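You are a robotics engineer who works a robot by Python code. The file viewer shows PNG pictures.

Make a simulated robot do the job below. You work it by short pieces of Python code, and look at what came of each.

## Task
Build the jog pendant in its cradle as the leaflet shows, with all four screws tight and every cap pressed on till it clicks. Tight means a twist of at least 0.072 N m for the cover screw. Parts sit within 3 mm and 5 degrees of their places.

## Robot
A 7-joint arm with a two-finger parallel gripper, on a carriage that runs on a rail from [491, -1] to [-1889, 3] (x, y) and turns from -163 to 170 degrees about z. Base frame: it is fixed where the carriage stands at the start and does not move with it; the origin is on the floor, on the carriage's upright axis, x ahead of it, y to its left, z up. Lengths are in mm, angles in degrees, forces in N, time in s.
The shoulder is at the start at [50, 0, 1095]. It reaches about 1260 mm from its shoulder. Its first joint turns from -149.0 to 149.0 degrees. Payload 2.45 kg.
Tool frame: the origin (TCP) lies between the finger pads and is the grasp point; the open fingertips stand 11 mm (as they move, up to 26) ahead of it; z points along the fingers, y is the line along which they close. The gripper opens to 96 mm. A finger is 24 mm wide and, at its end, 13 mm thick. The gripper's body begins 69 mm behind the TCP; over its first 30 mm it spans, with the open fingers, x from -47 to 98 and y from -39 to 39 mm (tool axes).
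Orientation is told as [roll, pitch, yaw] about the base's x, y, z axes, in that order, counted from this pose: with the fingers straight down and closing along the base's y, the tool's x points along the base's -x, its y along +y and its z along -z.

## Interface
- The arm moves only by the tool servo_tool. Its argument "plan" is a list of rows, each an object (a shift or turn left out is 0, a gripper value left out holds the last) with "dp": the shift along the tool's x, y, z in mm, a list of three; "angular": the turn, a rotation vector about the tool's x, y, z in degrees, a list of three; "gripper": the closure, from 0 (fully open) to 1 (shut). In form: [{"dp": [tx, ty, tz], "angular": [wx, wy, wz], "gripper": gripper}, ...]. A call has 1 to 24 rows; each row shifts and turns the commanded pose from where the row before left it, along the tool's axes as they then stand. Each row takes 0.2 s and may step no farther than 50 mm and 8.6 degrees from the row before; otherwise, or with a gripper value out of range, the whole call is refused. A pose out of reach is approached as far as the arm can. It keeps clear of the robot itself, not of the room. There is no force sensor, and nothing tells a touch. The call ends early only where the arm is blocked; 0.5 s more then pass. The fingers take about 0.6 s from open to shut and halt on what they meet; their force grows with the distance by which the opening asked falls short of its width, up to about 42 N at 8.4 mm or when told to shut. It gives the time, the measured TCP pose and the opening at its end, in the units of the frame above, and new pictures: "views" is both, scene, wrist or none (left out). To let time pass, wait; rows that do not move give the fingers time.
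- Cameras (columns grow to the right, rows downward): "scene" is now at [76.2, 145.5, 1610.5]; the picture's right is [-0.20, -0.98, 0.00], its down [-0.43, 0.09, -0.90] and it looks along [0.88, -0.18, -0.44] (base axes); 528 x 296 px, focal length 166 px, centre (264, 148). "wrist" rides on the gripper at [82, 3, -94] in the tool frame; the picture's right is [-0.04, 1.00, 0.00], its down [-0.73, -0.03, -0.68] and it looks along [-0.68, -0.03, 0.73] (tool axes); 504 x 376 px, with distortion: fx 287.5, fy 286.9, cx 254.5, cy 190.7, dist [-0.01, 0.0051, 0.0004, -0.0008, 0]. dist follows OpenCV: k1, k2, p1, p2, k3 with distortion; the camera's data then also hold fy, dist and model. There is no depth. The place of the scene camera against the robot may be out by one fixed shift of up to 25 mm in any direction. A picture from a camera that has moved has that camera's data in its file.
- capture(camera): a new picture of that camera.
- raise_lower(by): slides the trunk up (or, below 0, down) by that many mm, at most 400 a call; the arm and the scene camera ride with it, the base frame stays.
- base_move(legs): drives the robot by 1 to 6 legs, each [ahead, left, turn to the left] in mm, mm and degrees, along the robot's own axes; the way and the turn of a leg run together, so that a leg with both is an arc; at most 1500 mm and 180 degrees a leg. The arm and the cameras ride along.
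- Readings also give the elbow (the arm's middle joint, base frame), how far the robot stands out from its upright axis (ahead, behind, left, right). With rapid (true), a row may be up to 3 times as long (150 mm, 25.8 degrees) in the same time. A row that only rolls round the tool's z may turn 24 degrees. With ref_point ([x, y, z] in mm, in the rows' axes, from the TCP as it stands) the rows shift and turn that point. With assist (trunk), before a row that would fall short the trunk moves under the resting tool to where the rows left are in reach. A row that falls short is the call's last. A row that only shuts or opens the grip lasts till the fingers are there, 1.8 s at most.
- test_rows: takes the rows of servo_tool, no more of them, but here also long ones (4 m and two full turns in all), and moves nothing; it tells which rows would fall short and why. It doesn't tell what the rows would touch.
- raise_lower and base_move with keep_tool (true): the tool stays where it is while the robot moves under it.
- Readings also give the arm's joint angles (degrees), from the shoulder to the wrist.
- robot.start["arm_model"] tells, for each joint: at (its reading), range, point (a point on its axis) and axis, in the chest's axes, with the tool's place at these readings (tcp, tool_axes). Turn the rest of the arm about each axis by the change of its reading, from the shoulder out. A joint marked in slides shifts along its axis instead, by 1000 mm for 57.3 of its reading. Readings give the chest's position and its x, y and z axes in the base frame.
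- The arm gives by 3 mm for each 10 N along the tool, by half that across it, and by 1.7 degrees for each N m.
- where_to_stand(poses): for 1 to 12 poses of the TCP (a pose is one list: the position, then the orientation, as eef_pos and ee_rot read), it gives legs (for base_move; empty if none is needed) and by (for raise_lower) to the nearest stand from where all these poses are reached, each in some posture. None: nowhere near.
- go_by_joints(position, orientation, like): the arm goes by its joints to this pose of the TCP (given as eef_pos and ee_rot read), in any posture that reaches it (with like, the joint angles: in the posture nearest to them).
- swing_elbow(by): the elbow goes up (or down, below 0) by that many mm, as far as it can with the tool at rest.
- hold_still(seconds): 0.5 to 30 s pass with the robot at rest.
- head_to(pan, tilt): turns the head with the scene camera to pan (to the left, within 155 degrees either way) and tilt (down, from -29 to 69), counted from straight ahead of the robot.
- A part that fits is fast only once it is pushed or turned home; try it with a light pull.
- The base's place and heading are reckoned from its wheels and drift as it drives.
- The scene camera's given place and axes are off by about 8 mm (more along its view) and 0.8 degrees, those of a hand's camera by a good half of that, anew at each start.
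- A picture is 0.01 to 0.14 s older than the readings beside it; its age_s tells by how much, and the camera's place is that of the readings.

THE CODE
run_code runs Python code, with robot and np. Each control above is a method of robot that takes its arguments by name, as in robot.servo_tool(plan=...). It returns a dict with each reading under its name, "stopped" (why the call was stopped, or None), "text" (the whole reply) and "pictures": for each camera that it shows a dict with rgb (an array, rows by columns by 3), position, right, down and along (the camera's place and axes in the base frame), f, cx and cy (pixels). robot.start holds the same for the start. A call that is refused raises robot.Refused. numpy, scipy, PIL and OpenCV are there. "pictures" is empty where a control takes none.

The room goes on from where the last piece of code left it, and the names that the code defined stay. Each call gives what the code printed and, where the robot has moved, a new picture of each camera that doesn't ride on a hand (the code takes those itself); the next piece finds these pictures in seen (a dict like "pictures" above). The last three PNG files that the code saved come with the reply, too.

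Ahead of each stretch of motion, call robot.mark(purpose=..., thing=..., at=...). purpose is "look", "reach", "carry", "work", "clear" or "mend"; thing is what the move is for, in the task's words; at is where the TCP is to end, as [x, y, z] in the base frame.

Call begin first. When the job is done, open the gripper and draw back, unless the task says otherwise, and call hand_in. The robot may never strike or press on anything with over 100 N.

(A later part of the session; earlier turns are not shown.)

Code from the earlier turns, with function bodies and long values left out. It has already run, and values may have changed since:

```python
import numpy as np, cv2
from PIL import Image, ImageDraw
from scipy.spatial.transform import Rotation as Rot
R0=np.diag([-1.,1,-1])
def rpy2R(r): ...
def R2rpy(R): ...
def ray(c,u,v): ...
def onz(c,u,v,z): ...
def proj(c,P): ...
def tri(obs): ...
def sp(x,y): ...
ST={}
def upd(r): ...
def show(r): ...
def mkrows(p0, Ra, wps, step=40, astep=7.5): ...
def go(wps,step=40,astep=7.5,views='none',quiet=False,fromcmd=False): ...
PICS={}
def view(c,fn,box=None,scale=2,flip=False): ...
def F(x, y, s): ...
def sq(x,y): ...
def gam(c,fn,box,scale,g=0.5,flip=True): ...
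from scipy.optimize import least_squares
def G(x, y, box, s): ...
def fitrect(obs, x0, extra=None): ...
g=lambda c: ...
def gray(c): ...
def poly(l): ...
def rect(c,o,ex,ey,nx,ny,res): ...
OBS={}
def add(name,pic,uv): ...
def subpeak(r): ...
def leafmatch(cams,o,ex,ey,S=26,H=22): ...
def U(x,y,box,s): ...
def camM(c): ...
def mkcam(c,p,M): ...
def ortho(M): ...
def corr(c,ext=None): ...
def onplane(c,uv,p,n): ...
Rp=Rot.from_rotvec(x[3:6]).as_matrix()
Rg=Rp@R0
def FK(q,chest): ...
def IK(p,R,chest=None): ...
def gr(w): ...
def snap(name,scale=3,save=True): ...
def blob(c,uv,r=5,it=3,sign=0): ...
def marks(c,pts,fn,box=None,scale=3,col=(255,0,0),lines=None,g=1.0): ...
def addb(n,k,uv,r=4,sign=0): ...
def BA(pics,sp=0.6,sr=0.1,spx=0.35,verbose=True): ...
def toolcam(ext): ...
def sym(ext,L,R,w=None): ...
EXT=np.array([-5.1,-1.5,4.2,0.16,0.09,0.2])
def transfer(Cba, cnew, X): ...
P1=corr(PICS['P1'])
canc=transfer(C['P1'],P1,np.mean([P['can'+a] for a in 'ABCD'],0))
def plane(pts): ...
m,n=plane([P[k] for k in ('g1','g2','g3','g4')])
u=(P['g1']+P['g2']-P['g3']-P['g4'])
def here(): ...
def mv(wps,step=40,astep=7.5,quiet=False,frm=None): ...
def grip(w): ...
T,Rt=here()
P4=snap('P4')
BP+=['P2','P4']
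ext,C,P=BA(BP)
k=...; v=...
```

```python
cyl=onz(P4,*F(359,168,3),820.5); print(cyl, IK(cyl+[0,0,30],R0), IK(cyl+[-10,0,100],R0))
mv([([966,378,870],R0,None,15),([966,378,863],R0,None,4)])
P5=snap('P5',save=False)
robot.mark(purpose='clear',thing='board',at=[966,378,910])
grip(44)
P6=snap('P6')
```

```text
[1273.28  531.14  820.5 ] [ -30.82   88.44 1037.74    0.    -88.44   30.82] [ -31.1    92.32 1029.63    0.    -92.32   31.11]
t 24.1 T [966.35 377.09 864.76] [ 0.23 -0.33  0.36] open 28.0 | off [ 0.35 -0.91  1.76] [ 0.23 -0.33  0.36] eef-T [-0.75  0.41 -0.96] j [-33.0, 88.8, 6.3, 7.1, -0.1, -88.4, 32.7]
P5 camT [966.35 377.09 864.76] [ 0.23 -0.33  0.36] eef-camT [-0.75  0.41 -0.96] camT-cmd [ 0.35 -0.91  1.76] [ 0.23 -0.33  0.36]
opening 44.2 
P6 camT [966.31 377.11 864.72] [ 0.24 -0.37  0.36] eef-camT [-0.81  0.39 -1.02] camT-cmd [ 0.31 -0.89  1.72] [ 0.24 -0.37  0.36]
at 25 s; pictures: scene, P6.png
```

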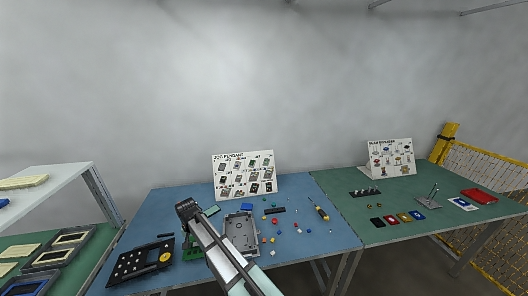

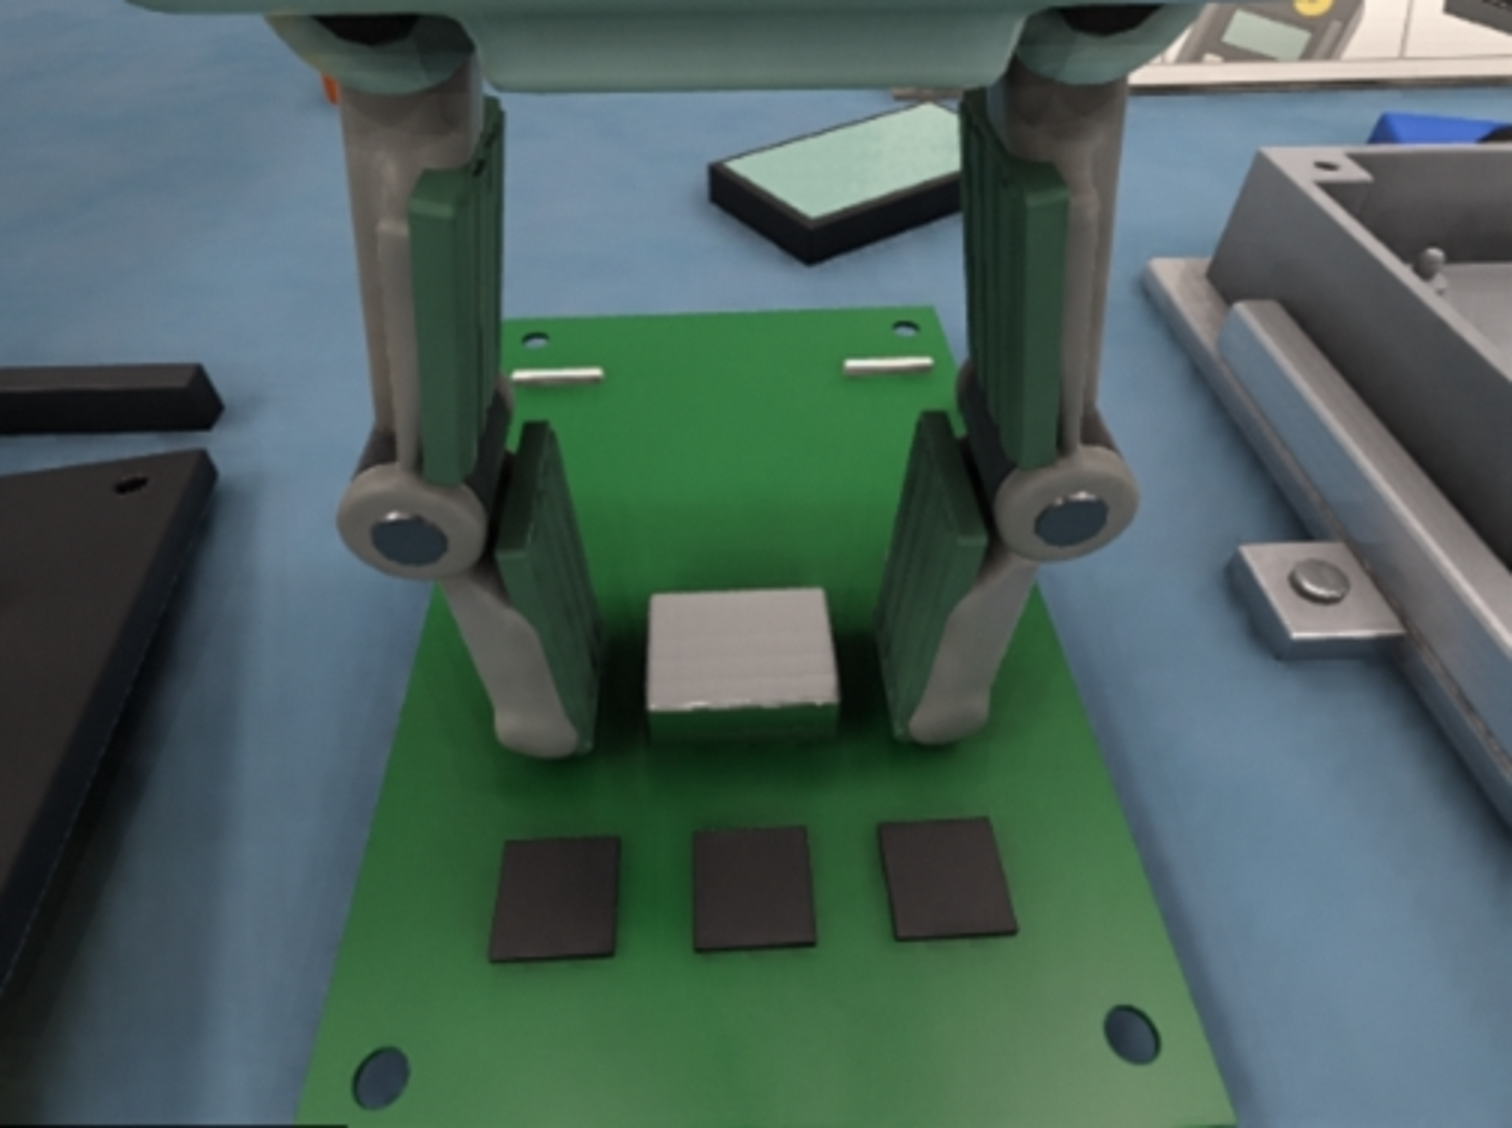

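```python
# dead reckoning of the commanded pose
DR={'p':np.array([966.,377.4,864.3]),'R':rpy2R([0.18,-0.2,0.25])}
LOG=[]
def send(rows,**kw):
    for i in range(0,len(rows),24):
        r=upd(robot.servo_tool(plan=rows[i:i+24],**kw))
        for w in rows[i:i+24]:
            DR['p']=DR['p']+DR['R']@np.array(w.get('dp',[0,0,0])); DR['R']=DR['R']@Rot.from_rotvec(w.get('angular',[0,0,0]),degrees=True).as_matrix()
        if r['stopped']: print('STOPPED',r['stopped']); break
    return r
def mv(wps,step=40,astep=7.5,quiet=False):
    rows,p,R=mkrows(DR['p'],DR['R'],wps,step,astep)
    r=send(rows); ST['cp'],ST['cR']=DR['p'].copy(),DR['R'].copy()
    T,Rt=here(); ST['T'],ST['Rt']=T,Rt
    LOG.append((DR['p'].copy(),DR['R'].copy(),T,Rt,ST['p'].copy(),ST['R'].copy(),r['joint angles']))
    if not quiet: print('t',r['t'],'T',T,R2rpy(Rt),'open',r['opening'],'| T-cmd',T-DR['p'],Rot.from_matrix(Rt@DR['R'].T).as_rotvec(degrees=True),'eef-cmd',ST['p']-DR['p'],'j',r['joint angles'])
    return r
def snap(name,scale=3,save=True):
    c=robot.capture(camera='wrist')['pictures']['wrist']; c['tp']=ST['p'].copy(); c['tR']=ST['R'].copy(); c['op']=ST['r']['opening']
    c['cp']=DR['p'].copy(); c['cR']=DR['R'].copy(); PICS[name]=c
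    if save: view(c,name+'.png',scale=scale,flip=True)
    return corr(c)
robot.mark(purpose='reach',thing='orange cylinder',at=[1273,531,849])
mv([([968,378,895],None),([1000,395,915],None),([1268,531,905],R0,gr(48))])
Q1=snap('Q1')
```

```text
t 27.7 T [1268.55  530.86  904.72] [-0.16  0.27 -0.19] open 48.0 | T-cmd [ 0.55 -0.14 -0.28] [-0.16  0.27 -0.19] eef-cmd [ 0.3 -0.2  0.7] j [-31.0, 91.5, 16.1, 16.8, -0.1, -91.8, 31.2]
at 28 s; pictures: scene, Q1.png
```

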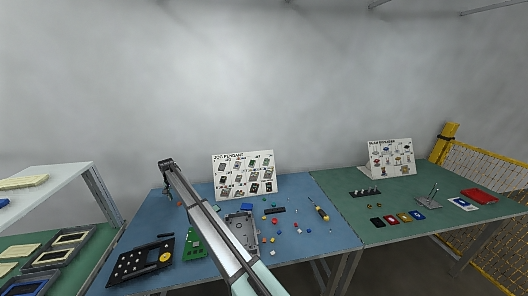

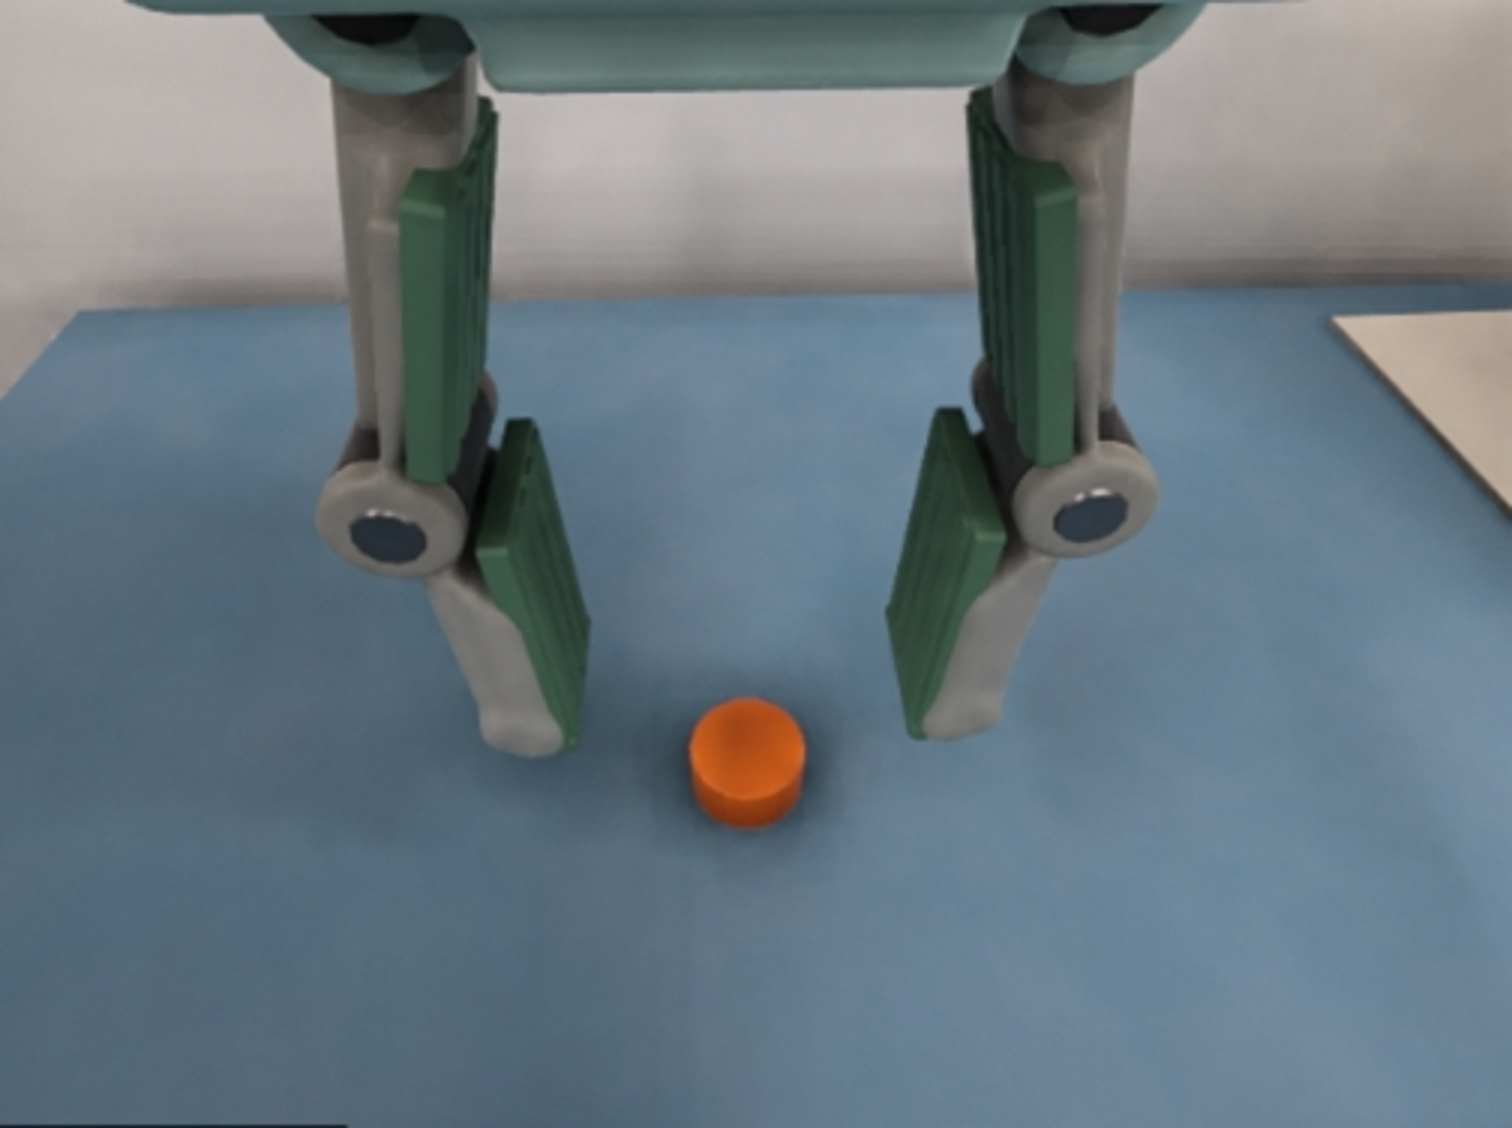

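```python
from scipy.ndimage import map_coordinates
ZT=820.5
def circ(c,r,a0=0,a1=360,n=40,R=np.eye(3)):
    a=np.radians(np.linspace(a0,a1,n+1)); return np.array(c,float)+(r*np.stack([np.cos(a),np.sin(a),0*a],1))@R.T
def seg(a,b,n=10,t0=0.1,t1=0.9):
    t=np.linspace(t0,t1,n+1)[:,None]; return np.array(a,float)*(1-t)+np.array(b,float)*t
def Rz(a): return Rot.from_euler('z',a,degrees=True).as_matrix()
def m_cyl(cam,x,y,z0,h,r,bottom=True):
    a=np.degrees(np.arctan2(cam['position'][1]-y,cam['position'][0]-x))
    L=[circ([x,y,z0+h],r)]
    if bottom: L.append(circ([x,y,z0],r,a-75,a+75,16))
    return L
def m_box(cam,c,R,L,W,H,vis=None,inner=True,bottom=True,n=8):
    # c = centre of the bottom face
    sg=np.array([[1,1],[-1,1],[-1,-1],[1,-1]]);B=np.array(c)+np.c_[sg*[L/2,W/2],np.zeros(4)]@R.T;T=B+H*R[:,2]
    N=[R[:,1],-R[:,0],-R[:,1],R[:,0]]
    if vis is None: vis=[(cam['position']-B[i])@N[i]>8 for i in range(4)]
    out=[]
    for i in range(4):
        j=(i+1)%4
        if inner or not vis[i]: out.append(seg(T[i],T[j],n,0.15,0.85))
        if vis[i] and bottom: out.append(seg(B[i],B[j],n,0.15,0.85))
    return out
def fit(cams,model,x0,sig,searches=(4,2.5,1.5),mask=None,draw=None,box=None,scale=6,g=1.0,thr=3,verbose=True,prior=None):
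    # model(x,cam,i)-> list of polylines ; sig: prior sigma (0 = fixed)
    x0=np.array(x0,float);sig=np.array(sig,float);free=sig>0;x=x0.copy()
    ims=[cv2.GaussianBlur(np.sqrt(c['rgb'].astype(np.float32)/255)*255,(0,0),0.6) for c in cams]
    def pts(x):
        out=[]
        for i,c in enumerate(cams):
            Ls=[proj(c,l) for l in model(x,c,i)]
            m=np.vstack([(l[1:]+l[:-1])/2 for l in Ls]);t=np.vstack([l[1:]-l[:-1] for l in Ls]);t/=np.linalg.norm(t,axis=1)[:,None]+1e-9
            out.append((m,np.c_[-t[:,1],t[:,0]]))
        return out
    for s in searches:
        data=[]
        for i,(m,nr) in enumerate(pts(x)):
            ts=np.arange(-s-1,s+1.01,0.25);q=m[:,None]+ts[None,:,None]*nr[:,None]
            pr=np.stack([map_coordinates(ims[i][...,k],[q[...,1],q[...,0]],order=3,mode='nearest') for k in range(3)],-1)
            gm=np.linalg.norm(pr[:,2:]-pr[:,:-2],axis=2)*2;tt=ts[1:-1]
            j=np.argmax((gm*np.exp(-0.5*(tt/(1.2*s))**2))[:,1:-1],1)+1;ii=np.arange(len(m))
            for _ in range(3): j=np.clip(j+(gm[ii,j+1]>gm[ii,j])*1-(gm[ii,j-1]>gm[ii,j])*1,1,len(tt)-2)
            a,b,c_=gm[ii,j-1],gm[ii,j],gm[ii,j+1];off=tt[j]+0.25*np.clip((a-c_)/(2*(a-2*b+c_)-1e-9),-1,1)
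            ok=(b>thr)&(np.abs(off)<s+0.3)&(m[:,0]>2)&(m[:,0]<501)&(m[:,1]>3)&(m[:,1]<373)
            mk=mask[i] if isinstance(mask,list) else mask
            if mk is not None: ok&=mk[np.clip(m[:,1].round().astype(int),0,375),np.clip(m[:,0].round().astype(int),0,503)]==0
            data.append((m+off[:,None]*nr,nr,ok))
        def res(z):
            y=x.copy();y[free]=z
            e=[(((m-d[0])*d[1]).sum(1)[d[2]])/0.4 for (m,_),d in zip(pts(y),data)]
            return np.concatenate(e)
        z=x[free].copy()
        for it in range(6):
            e=res(z);J=np.stack([(res(z+1e-3*np.eye(len(z))[k])-e)/1e-3 for k in range(len(z))],1)
            w=1/(1+(e/max(1.0,s*0.8))**2)
            H=J.T@(J*w[:,None])+np.diag(1/sig[free]**2); z=z-np.linalg.solve(H,J.T@(e*w)+(z-x0[free])/sig[free]**2)
        x[free]=z
    e=res(z)*0.4;sd=np.zeros(len(x));sd[free]=np.sqrt(np.diag(np.linalg.inv(H)))
    if verbose: print('fit',x,'sd',sd,'n',len(e),'med|e|',round(float(np.median(np.abs(e))),2))
    if draw:
        tiles=[]
        for i,c in enumerate(cams):
            Ls=[proj(c,l) for l in model(x,c,i)];A=np.vstack(Ls)
            b=box or (int(max(0,A[:,0].min()-14)),int(max(0,A[:,1].min()-14)),int(min(504,A[:,0].max()+14)),int(min(376,A[:,1].max()+14)))
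            sc=min(scale,1400/len(cams)/(b[2]-b[0]),900/(b[3]-b[1]))
            marks(c,[],'/tmp/t.png',b,sc,lines=Ls,g=g);tiles.append(Image.open('/tmp/t.png').copy())
        im=Image.new('RGB',(sum(t.width for t in tiles),max(t.height for t in tiles)));o=0
        for t in tiles: im.paste(t,(o,0));o+=t.width
        im.save(draw)
    return x
p=onz(Q1,*F(748,749,3),ZT+15)
xc=fit([Q1],lambda x,c,i:m_cyl(c,*x),[p[0],p[1],ZT,15,12],[5,5,0,5,5],draw='a.png')
xr=fit([C['V1'],C['w1']],lambda x,c,i:[circ(x[:3],x[3]),circ(x[:3],x[4])],[1039.5,169.5,835,16,13],[3,3,3,3,3],searches=(2,1.5,1),draw='b.png',scale=10)
```

```text
fit [1282.49  528.91  820.5    12.23   11.98] sd [0.12 0.06 0.   0.25 0.06] n 56 med|e| 0.13
fit [1039.63  169.55  834.2    15.89   11.98] sd [0.05 0.05 0.11 0.05 0.05] n 160 med|e| 0.18
at 28 s; pictures: a.png, t.png, b.png
```

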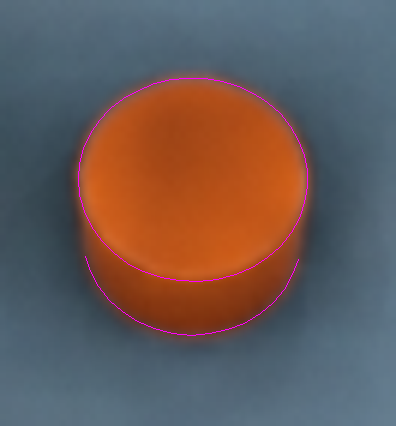

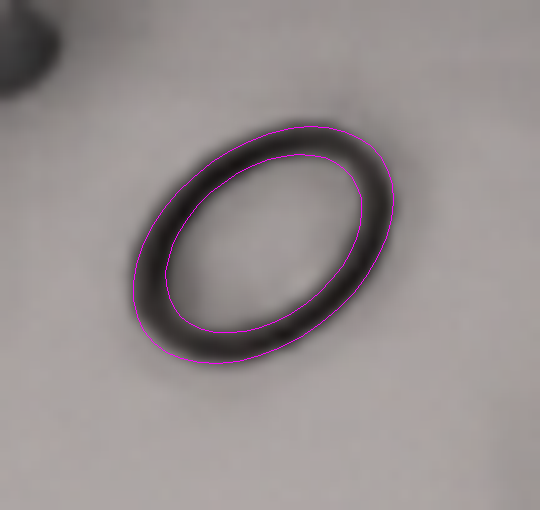

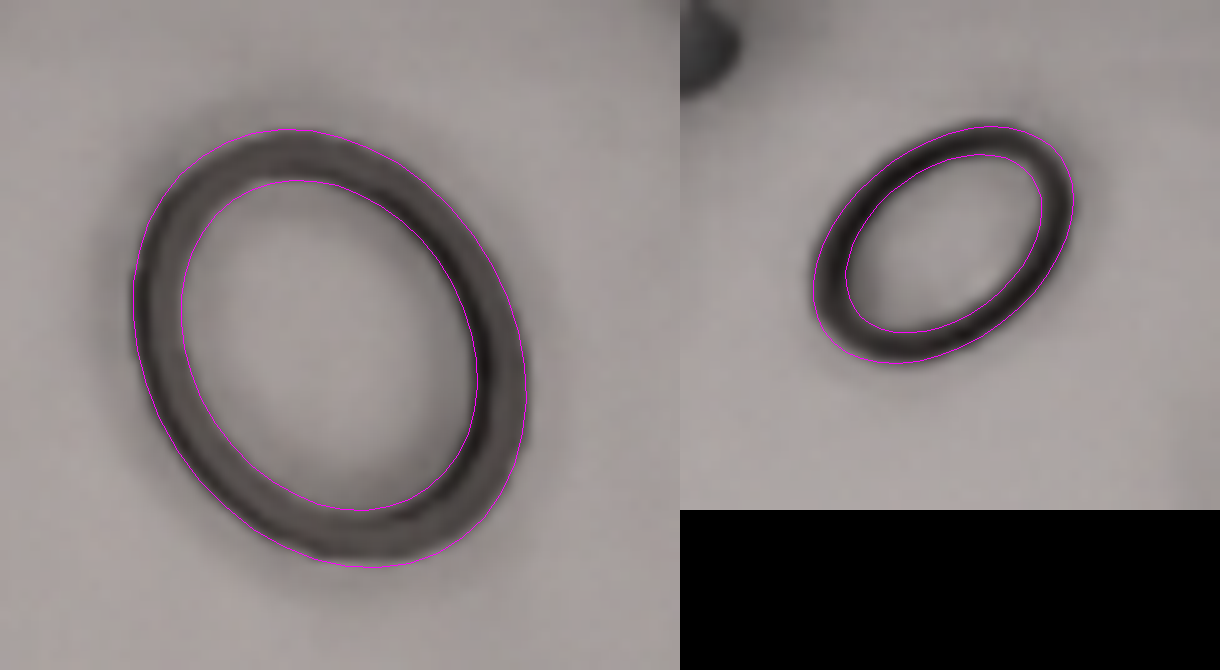

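```python
import io,os
_marks=marks
mv([([1282.3,529,868],R0,gr(40)),([1282.3,529,851.3],R0,None,10)])
Q2=snap('Q2',save=False)
p=onz(Q2,*proj(Q2,[1282.5,528.9,ZT+12])[0],ZT+12)
xc2=fit([Q2],lambda x,c,i:m_cyl(c,*x),[1282.5,528.9,ZT,12.2,11.98],[5,5,3,0.3,0],draw='a.png')
print('in tool',Q2['Rt'].T@(xc2[:3]-Q2['T']))
view(Q2,'Q2.png',scale=2,flip=True)
```

```text
t 28.7 T [1283.16  528.48  850.32] [-0.2   0.2  -0.14] open 39.7 | T-cmd [ 0.86 -0.52 -0.98] [-0.2   0.2  -0.14] eef-cmd [ 0.7 -1.1 -0.4] j [-30.5, 88.5, 16.5, 17.1, -0.1, -88.8, 30.7]
fit [1281.65  528.78  819.37   12.76   11.98] sd [0.2  0.04 0.39 0.16 0.  ] n 55 med|e| 0.11
in tool [ 1.4   0.4  30.96]
at 29 s; pictures: scene, t.png, a.png, Q2.png
```

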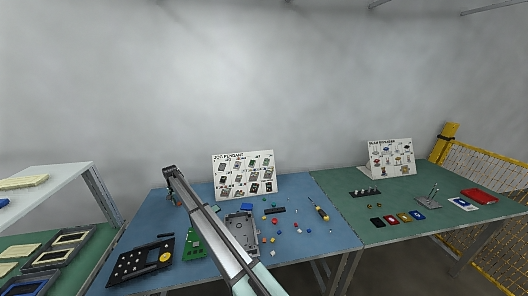

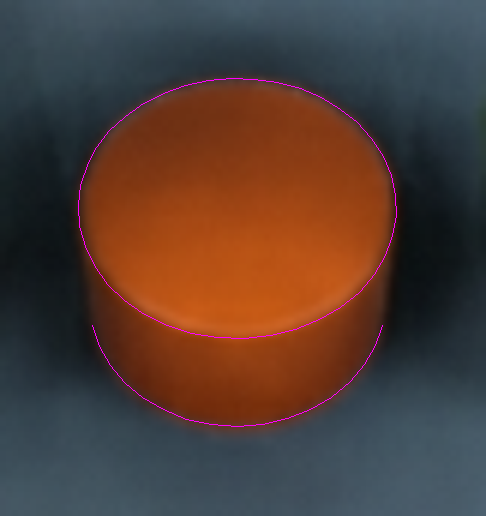

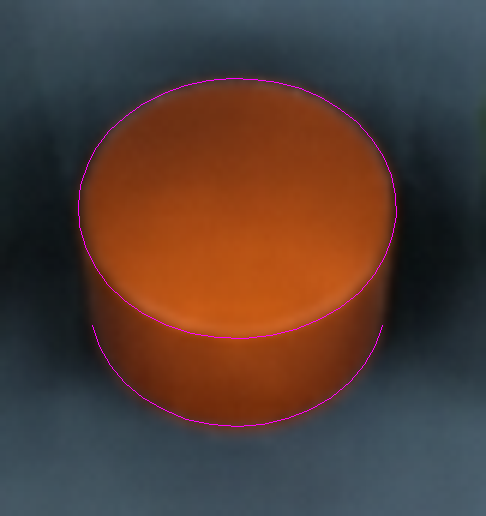

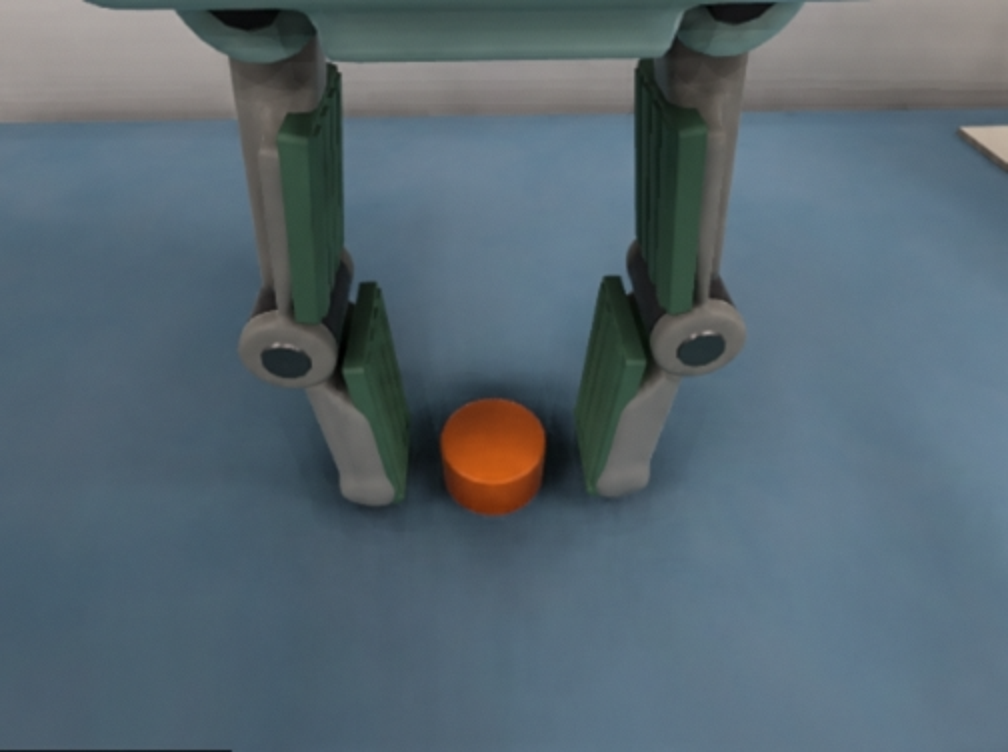

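```python
def marks(c,pts,fn,box=None,scale=3,col=(255,0,0),lines=None,g=1.0):
    box=box or (0,0,504,376)
    im=Image.fromarray((255*(c['rgb']/255.)**g).astype(np.uint8)).crop(box); im=im.resize((int(im.width*scale),int(im.height*scale)),Image.BICUBIC).rotate(180)
    dr=ImageDraw.Draw(im); T=lambda u,v:((box[2]-u-0.5)*scale,(box[3]-v-0.5)*scale)
    for u,v in pts:
        x,y=T(u,v);dr.line([x-4,y,x+4,y],fill=col);dr.line([x,y-4,x,y+4],fill=col)
    for l in lines or []: dr.line([T(*p) for p in l],fill=(255,0,255))
    if fn=='/tmp/t.png':
        with open('/tmp/t.bmp','wb') as f: im.save(f,'BMP')
    else: im.save(fn)
    return im
_open=Image.open
Image.open=lambda fn,*a,**k:_open('/tmp/t.bmp' if fn=='/tmp/t.png' else fn,*a,**k)
grip(0)
robot.mark(purpose='carry',thing='orange cylinder',at=[1041,170,864])
mv([([1282,529,870],R0,None,15),([1250,490,915],R0),([1050,185,915],R0),([1040.5,170,900],R0),([1040.5,170,884],R0,None,10)])
Q3=snap('Q3')
```

```text
opening 23.7 
t 33.3 T [1041.15  170.47  884.3 ] [-0.15  0.15 -0.2 ] open 23.7 | T-cmd [0.65 0.47 0.3 ] [-0.14  0.15 -0.2 ] eef-cmd [0.3 1.  0.4] j [-14.6, 90.5, 6.1, 6.6, -0.1, -90.6, 14.8]
at 33 s; pictures: scene, Q3.png
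```

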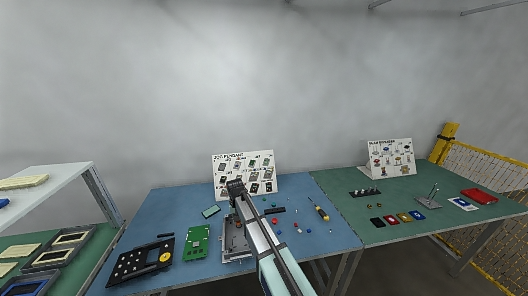

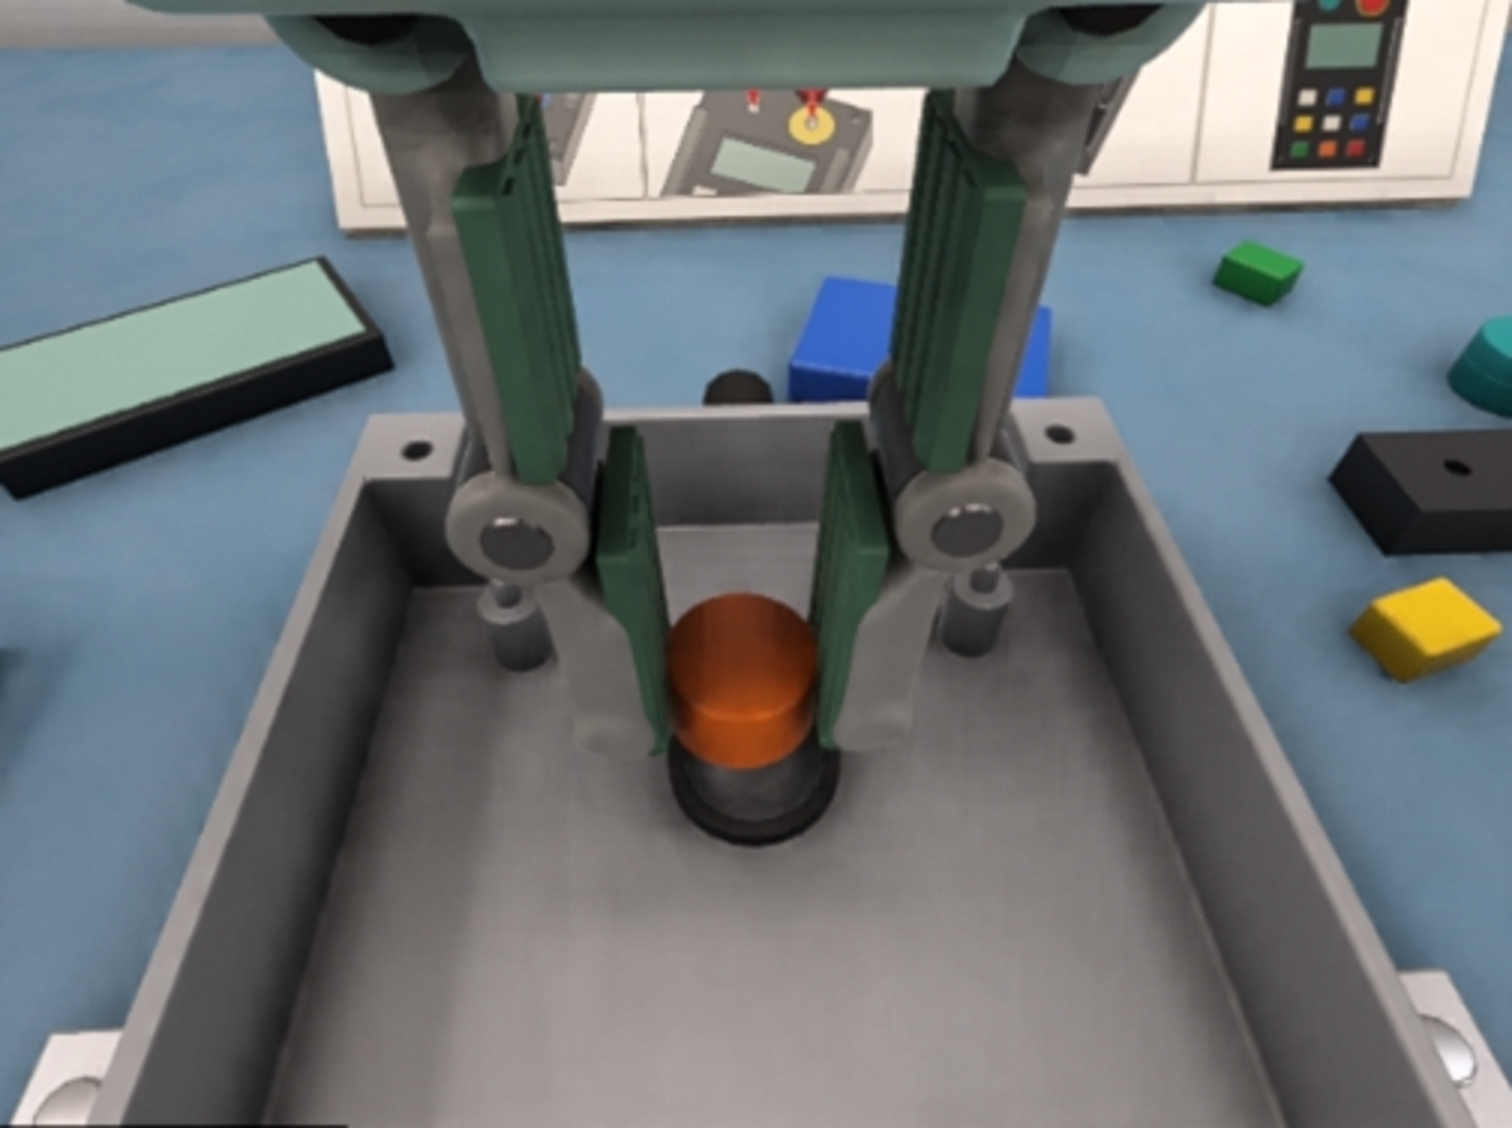

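```python
def refitDR(idx=None):
    # rigid correction of the dead-reckoned command, from the log
    L=LOG if idx is None else [LOG[i] for i in idx]
    c0=np.mean([l[0] for l in L],0)
    def res(x):
        Q=Rot.from_rotvec(x[3:],degrees=True).as_matrix()
        return np.concatenate([np.r_[(Q@(l[0]-c0)+c0+x[:3]-l[2])/0.7,Rot.from_matrix(Q@l[1]@l[3].T).as_rotvec(degrees=True)/0.1] for l in L])
    x=least_squares(res,np.zeros(6),loss='soft_l1').x;Q=Rot.from_rotvec(x[3:],degrees=True).as_matrix();print('DR corr',x)
    f=lambda p:Q@(p-c0)+c0+x[:3]
    for i,l in enumerate(LOG): LOG[i]=(f(l[0]),Q@l[1])+l[2:]
    DR['p'],DR['R']=f(DR['p']),Q@DR['R']
refitDR()
for l in LOG: print(l[2]-l[0],Rot.from_matrix(l[3]@l[1].T).as_rotvec(degrees=True))
k='Q3'
addb('hFL',k,F(417,450,3),7,-1);addb('hFR',k,F(1060,434,3),7,-1);add('cFL',k,F(370,416,3));add('cFR',k,F(1100,398,3))
add('dispFR',k,F(324,256,3));add('dispNR',k,F(382,334,3))
add('lfcR',k,F(1470,199,3));add('lfcR','L1',F(1019,934,3));add('lfcR','w1',F(539,333,2))
add('lfcL',k,F(340,229,3));add('lfcL','V1',F(618,441,3));add('lfcL','P4',F(880,165,3))
addb('hold1',k,F(1457,467,3),7,-1);addb('hold1','w1',F(411,478,2),4,-1)
addb('hFL','V1',OBS['hFL']['V1'],6,-1);addb('hFR','V1',OBS['hFR']['V1'],6,-1);addb('hFL','w1',OBS['hFL']['w1'],4,-1);addb('hFR','w1',OBS['hFR']['w1'],4,-1)
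BP+=['Q3']
ext,C,P=BA(BP)
print({k:P[k] for k in('hFL','hFR','ring','hold1')})
def m_ring(x,c,i):
    X,Y,z0,h,ro,ri=x;a=np.degrees(np.arctan2(c['position'][1]-Y,c['position'][0]-X))
    if i==2: return [circ([X,Y,z0],ro,a-80,a+80),circ([X,Y,z0+h],ri,a-70,a+70)]
    return [circ([X,Y,z0],ro,a-80,a+80),circ([X,Y,z0+h],ro,a+100,a+260),circ([X,Y,z0+h],ri,a-80,a+80),circ([X,Y,z0],ri,a+100,a+260)]
xr=fit([C['V1'],C['w1'],C['Q3']],m_ring,[1039.6,169.5,833,2.5,15.5,12.6],[3,3,3,2,3,3],searches=(2,1.5,1),draw='b.png',scale=8,thr=2)
def m_held(x,c,i):
    return [circ([x[0],x[1],x[2]+x[3]],x[4],-60,60),circ([x[0],x[1],x[2]+x[3]],x[4],130,230),circ([x[0],x[1],x[2]],x[4],110,250)]
p=transfer(Q3,C['Q3'],Q3['T']+Q3['Rt']@[1.2,0,30.7])
xh=fit([C['Q3']],m_held,[*p,12.6,12],[3,3,0.5,0,0],searches=(3,1.5),draw='a.png')
print('ring - cyl',xr[:3]-xh[:3])
```

```text
DR corr [ 0.67 -0.06 -0.34 -0.15  0.19 -0.16]
[-0.54  0.06  0.61] [-0.01  0.08 -0.03]
[-0.04 -0.14 -0.05] [-0.05  0.01  0.02]
[ 0.63  0.08 -0.51] [ 0.   -0.04 -0.04]
ext [-4.45  0.13  3.98  0.12  0.04  0.19] sd [0.56 0.61 1.88 0.07 0.07 0.08] rms px 0.15651434504521283 epochs [ 1.03  0.86 -0.03 -0.36 -0.41  0.  ]
V2 dev [-0.08 -0.19  0.28  0.02  0.05  0.03] eef-cam [-1.65 -0.5   2.01] n 26
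V2c dev [-0.56  0.52  0.02  0.03 -0.03 -0.  ] eef-cam [-0.34  0.34  1.61] n 18
P1 dev [-0.63 -0.33 -0.04  0.07  0.02  0.03] eef-cam [ 1.12 -1.11  0.98] n 25
P2 dev [ 0.68  0.36 -0.24 -0.01 -0.04  0.02] eef-cam [ 2.94 -0.11  0.09] n 16
P4 dev [ 0.55 -0.5   0.27 -0.01 -0.1  -0.09] eef-cam [ 0.03 -0.13  0.47] n 8
Q3 dev [-0.06 -0.12  0.3  -0.05  0.01  0.06] eef-cam [-0.44  0.16  0.04] n 9
bad [('pcbh', 'V1', [-1.0, 0.9]), ('dispNL', 'V1', [0.2, -1.3])]
{'hFL': array([1092.79,  232.65,  863.7 ]), 'hFR': array([1092.27,  106.74,  864.  ]), 'ring': array([1039.47,  169.57,  834.68]), 'hold1': array([1109.15,   -2.33,  836.5 ])}
fit [1039.7   169.68  833.02    2.58   15.43   12.22] sd [0.03 0.03 0.13 0.24 0.04 0.05] n 400 med|e| 0.14
fit [1039.69  172.02  854.01   12.6    12.  ] sd [0.13 0.05 0.19 0.   0.  ] n 120 med|e| 0.37
ring - cyl [  0.01  -2.34 -20.99]
at 33 s; pictures: b.png, a.png
```

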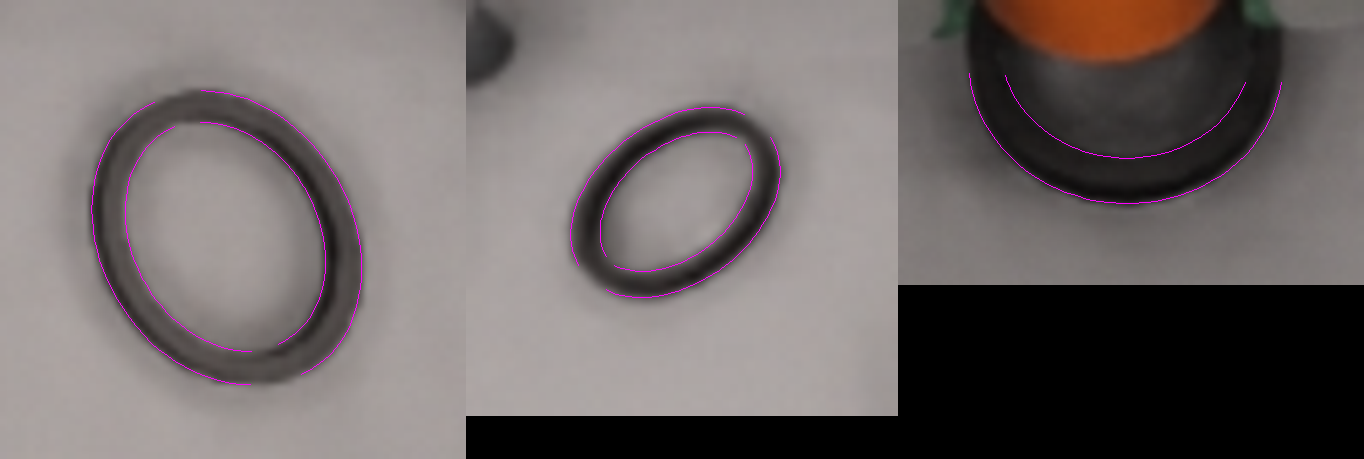

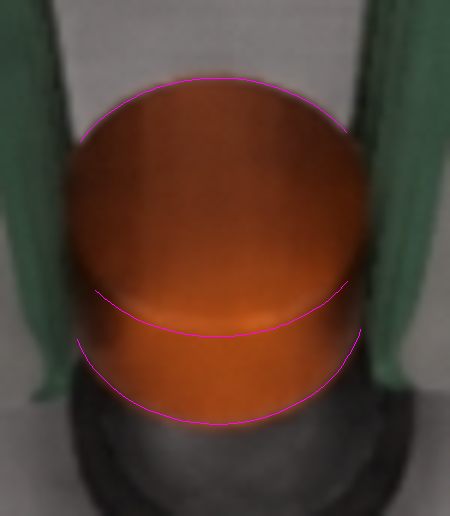

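```python
mv([(DR['p']+[0,-2.3,-17],R0,None,9)])
Q4=snap('Q4',save=False)
xr4=fit([Q4],lambda x,c,i:m_ring(x,c,2)[:1],[1039.7,168,833,2.6,15.43,12.3],[3,3,0,0,0,0],searches=(4,2,1),thr=2,draw='b.png')
p=Q4['T']+Q4['Rt']@[1.2,0,30.7]
xh=fit([Q4],lambda x,c,i:m_held(x,c,i)[::2],[*p,12.6,12],[3,3,0.0,0,0],searches=(3,1.5))
print(xr4[:3]-xh[:3])
marks(Q4,[],'a.png',(195,90,315,200),8,g=0.6)
```

```text
t 34.5 T [1040.79  168.52  866.92] [ 0.13 -0.3   0.15] open 23.7 | T-cmd [ 0.27  0.44 -0.88] [ 0.13 -0.3   0.15] eef-cmd [ 0.69  0.21 -1.61] j [-14.4, 89.0, 6.0, 6.5, 0.1, -88.8, 14.3]
fit [1040.21  168.56  833.      2.6    15.43   12.3 ] sd [0.04 0.06 0.   0.   0.   0.  ] n 39 med|e| 0.12
fit [1039.85  168.71  836.22   12.6    12.  ] sd [0.03 0.04 0.   0.   0.  ] n 80 med|e| 0.13
[ 0.36 -0.16 -3.22]
at 34 s; pictures: scene, b.png, a.png
```

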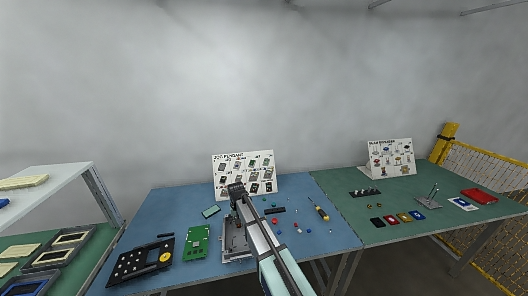

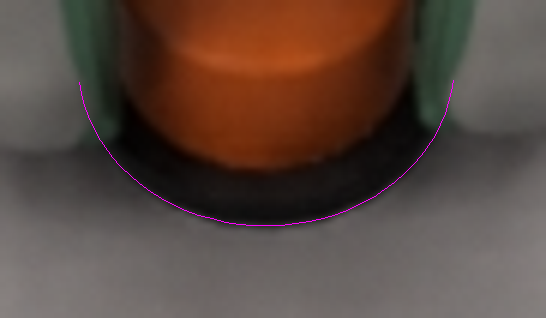

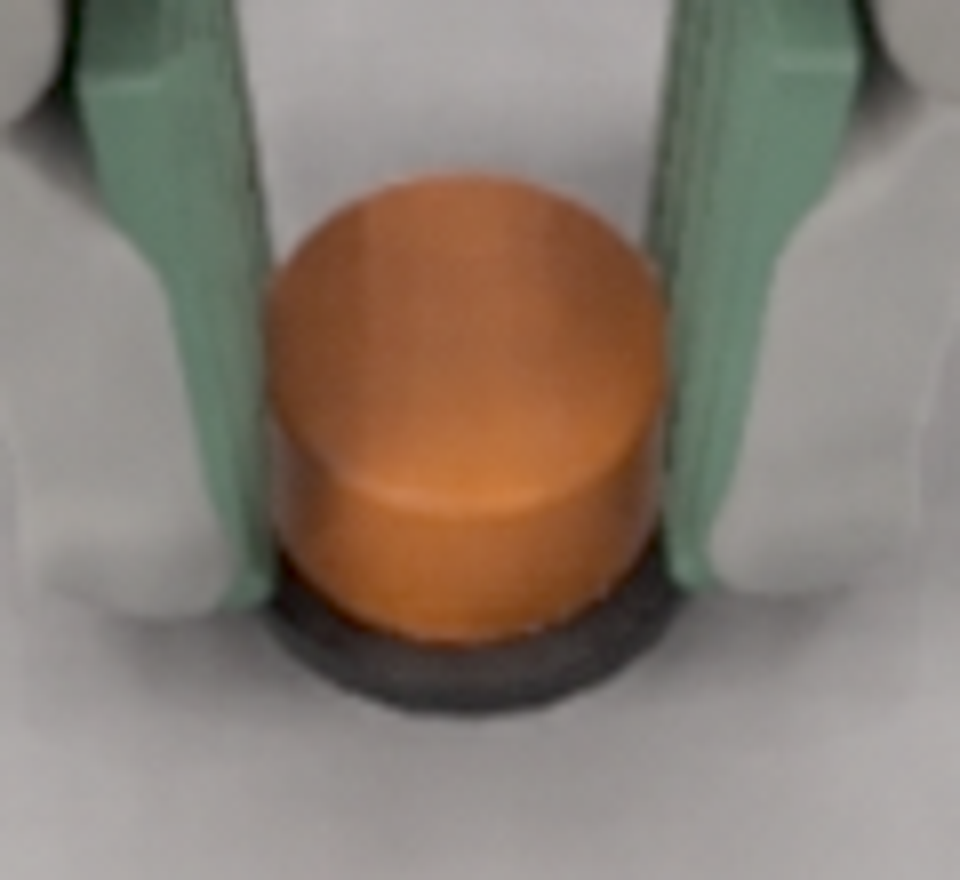

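```python
mv([(DR['p']+[0.2,-0.1,-3.6],None,None,2)])
Q5=snap('Q5',save=False)
xr4=fit([Q5],lambda x,c,i:m_ring(x,c,2)[:1],[1040,168.5,833,2.6,15.43,12.3],[3,3,0,0,0,0],searches=(3,2,1),thr=2)
p=Q5['T']+Q5['Rt']@[1.2,0,30.7]
xh=fit([Q5],lambda x,c,i:m_held(x,c,i)[:1],[*p,12.6,12],[3,3,0.0,0,0],searches=(3,1.5))
print(xr4[:3]-xh[:3])
marks(Q5,[],'a.png',(195,90,315,200),8,g=0.6)
```

```text
t 35.2 T [1042.65  167.75  863.14] [-0.03 -0.09 -0.  ] open 23.7 | T-cmd [ 1.94 -0.23 -1.07] [-0.03 -0.09 -0.  ] eef-cmd [ 0.79  1.01 -1.41] j [-14.4, 88.8, 6.1, 6.6, 0.0, -88.7, 14.4]
fit [1040.88  167.94  833.      2.6    15.43   12.3 ] sd [0.04 0.06 0.   0.   0.   0.  ] n 38 med|e| 0.13
fit [1041.7   167.88  832.44   12.6    12.  ] sd [0.05 0.07 0.   0.   0.  ] n 40 med|e| 0.15
[-0.82  0.06  0.56]
at 35 s; pictures: scene, a.png
```

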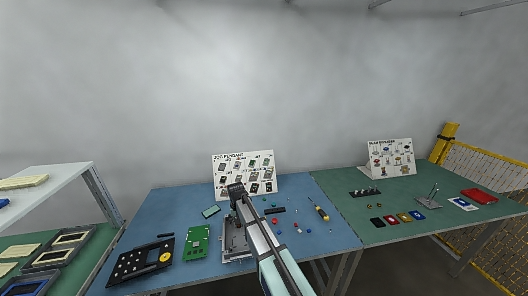

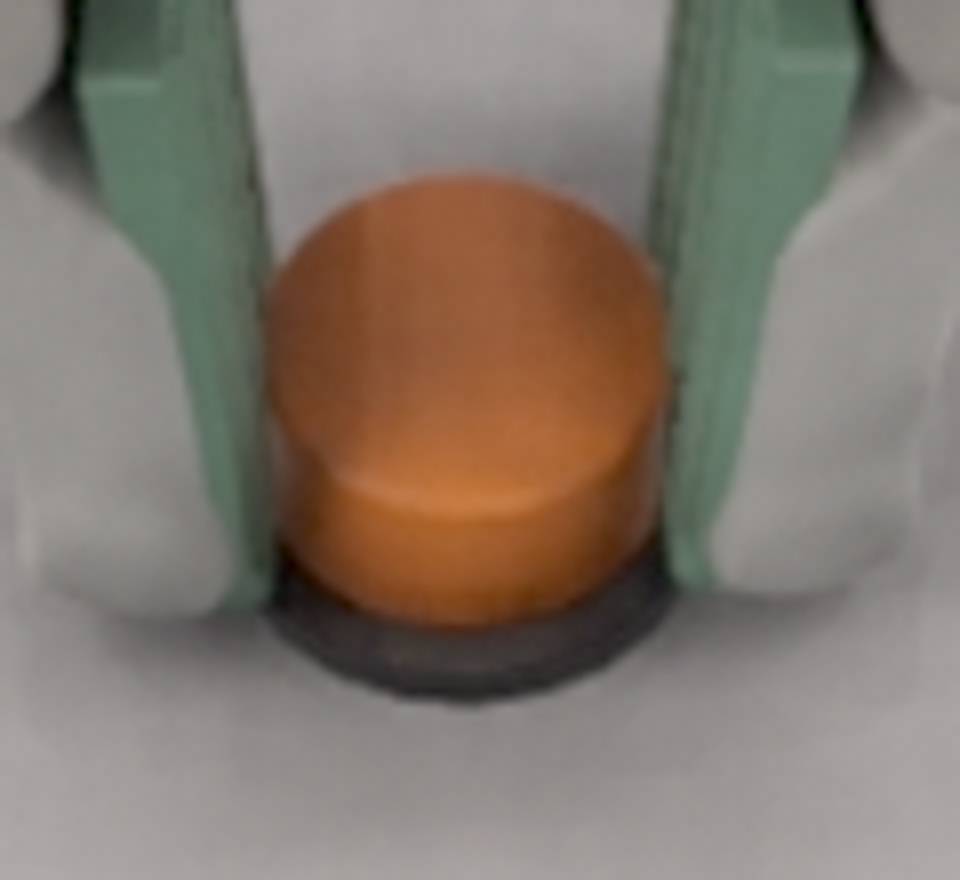

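```python
robot.mark(purpose='clear',thing='orange cylinder',at=[1041,168,900])
grip(40)
Q6=snap('Q6',save=False)
xr4=fit([Q6],lambda x,c,i:m_ring(x,c,2)[:1],[1040.8,168,833,2.6,15.43,12.3],[3,3,0,0,0,0],searches=(3,2,1),thr=2)
xh=fit([Q6],lambda x,c,i:[circ([x[0],x[1],x[2]+x[3]],x[4])],[1041,168,833,12.6,12],[3,3,0.0,0,0],searches=(3,1.5))
print(xr4[:3]-xh[:3])
marks(Q6,[],'a.png',(195,90,315,200),8,g=0.6)
bat=[onz(C['w1'],*F(*a,2),ZT+12) for a in [(327,403),(300,448)]]+[onz(C['Q3'],*F(*a,3),ZT+12) for a in [(824,278),(790,363),(1051,308)]]+[onz(C['V1'],*F(*a,3),ZT+12) for a in [(1051,526),(1036,628),(1243,680)]]
print(np.array(bat))
b2=(340,0,504,160)
print(np.array([onz(C['w1'],*G(*a,b2,7),834.5) for a in [(152,897),(243,895),(472,884),(562,882),(97,978),(553,960)]]))
```

```text
opening 40.3 
fit [1040.62  168.13  833.      2.6    15.43   12.3 ] sd [0.04 0.06 0.   0.   0.   0.  ] n 39 med|e| 0.15
fit [1040.9  167.9  833.    12.6   12. ] sd [0.08 0.06 0.   0.   0.  ] n 39 med|e| 0.58
[-0.28  0.23  0.  ]
[[1188.13   72.67  832.5 ]
 [1143.     86.64  832.5 ]
 [1208.93  139.04  832.5 ]
 [1163.63  153.37  832.5 ]
 [1189.13   72.3   832.5 ]
 [1207.57  139.31  832.5 ]
 [1164.27  154.87  832.5 ]
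 [1141.6    88.24  832.5 ]]
[[976.62 203.4  834.5 ]
 [976.32 188.38 834.5 ]
 [976.5  150.84 834.5 ]
 [976.22 135.89 834.5 ]
 [964.89 206.48 834.5 ]
 [964.56 133.28 834.5 ]]
at 36 s; pictures: scene, a.png
```

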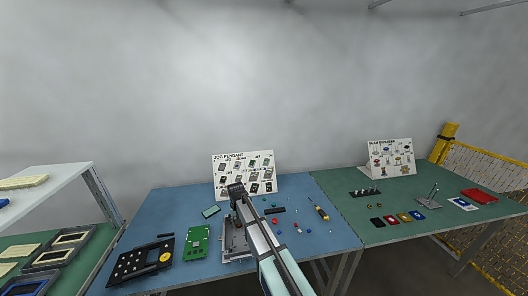

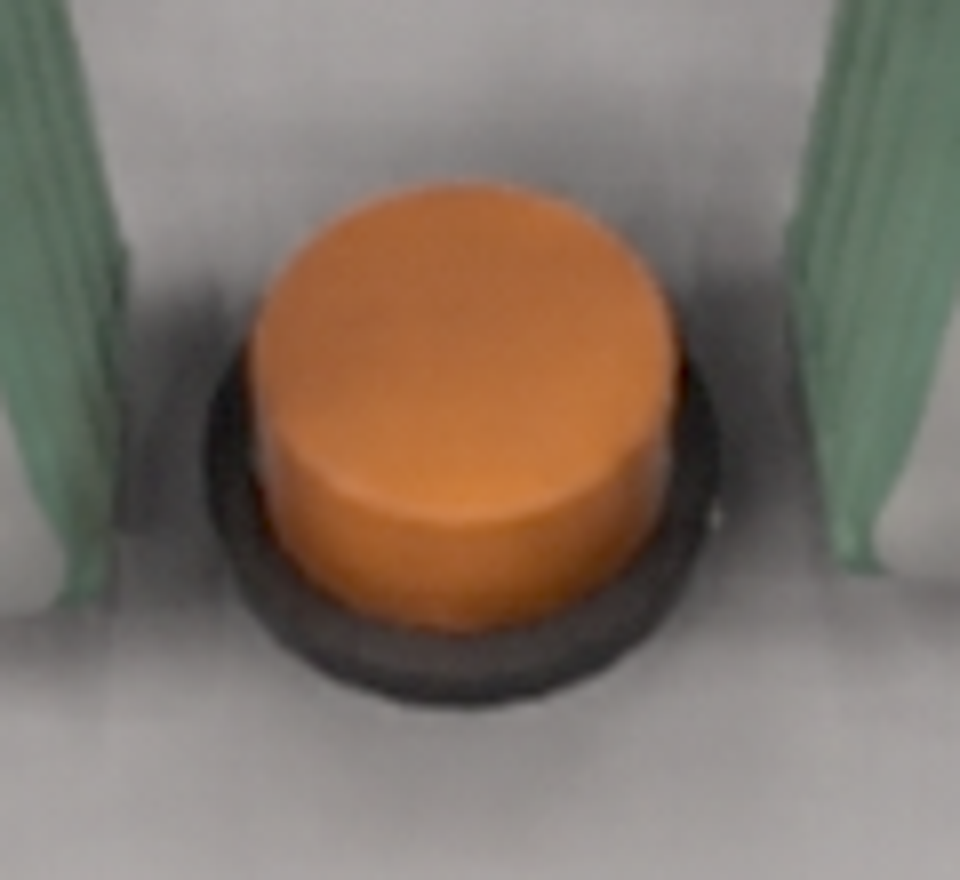

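```python
tc=toolcam(EXT)
dat=[(96,(80,436),(1379,406)),(55.9,(346,529),(1130,505)),(48,(388,538),(1090,515)),(44.2,(409,539),(1071,519)),(28,(493,544),(990,528)),(23.7,(517,542),(967,529))]
def piv(x0):
    out=[]
    for w,a,b in dat:
        q=[onplane(tc,F(*p,3),np.array([x0,0,0]),np.array([1.,0,0])) for p in (a,b)]
        out.append([w,q[0][1]-q[1][1]-w,(q[0][2]+q[1][2])/2,(q[0][1]+q[1][1])/2])
    return np.array(out)
x0=least_squares(lambda x:piv(x[0])[:4,1]-piv(x[0])[:4,1].mean(),[14.]).x[0];print(x0);pv=piv(x0);print(pv,pv[:,2]-pv[0,2]+11)
tipfit=np.polyfit(pv[:,0],pv[:,2]-pv[0,2]+11,3)
robot.mark(purpose='reach',thing='blue battery',at=[1175.5,113.3,846])
mv([([1041,168,895],None),([1075,155,920],rpy2R([0,0,-4]),gr(70)),([1172,114,905],rpy2R([0,0,-17.5]),gr(88))])
B1=snap('B1')
```

```text
14.050532980100108
[[ 96.    26.35 -37.19   0.2 ]
 [ 55.9   26.36 -24.42   0.38]
 [ 48.    26.49 -22.99   0.4 ]
 [ 44.2   26.25 -22.61   0.3 ]
 [ 28.    25.32 -21.53   0.31]
 [ 23.7   24.55 -21.6    0.27]] [11.   23.77 25.2  25.58 26.66 26.59]
t 37.5 T [1171.6   112.4   904.93] [  0.21  -0.24 -17.28] open 88.6 | T-cmd [-0.4  -1.6  -0.07] [ 0.13 -0.29  0.22] eef-cmd [-0.5  0.4  1.4] j [-8.3, 92.0, 9.4, 9.9, 0.1, -91.6, 25.5]
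at 37 s; pictures: scene, B1.png
```

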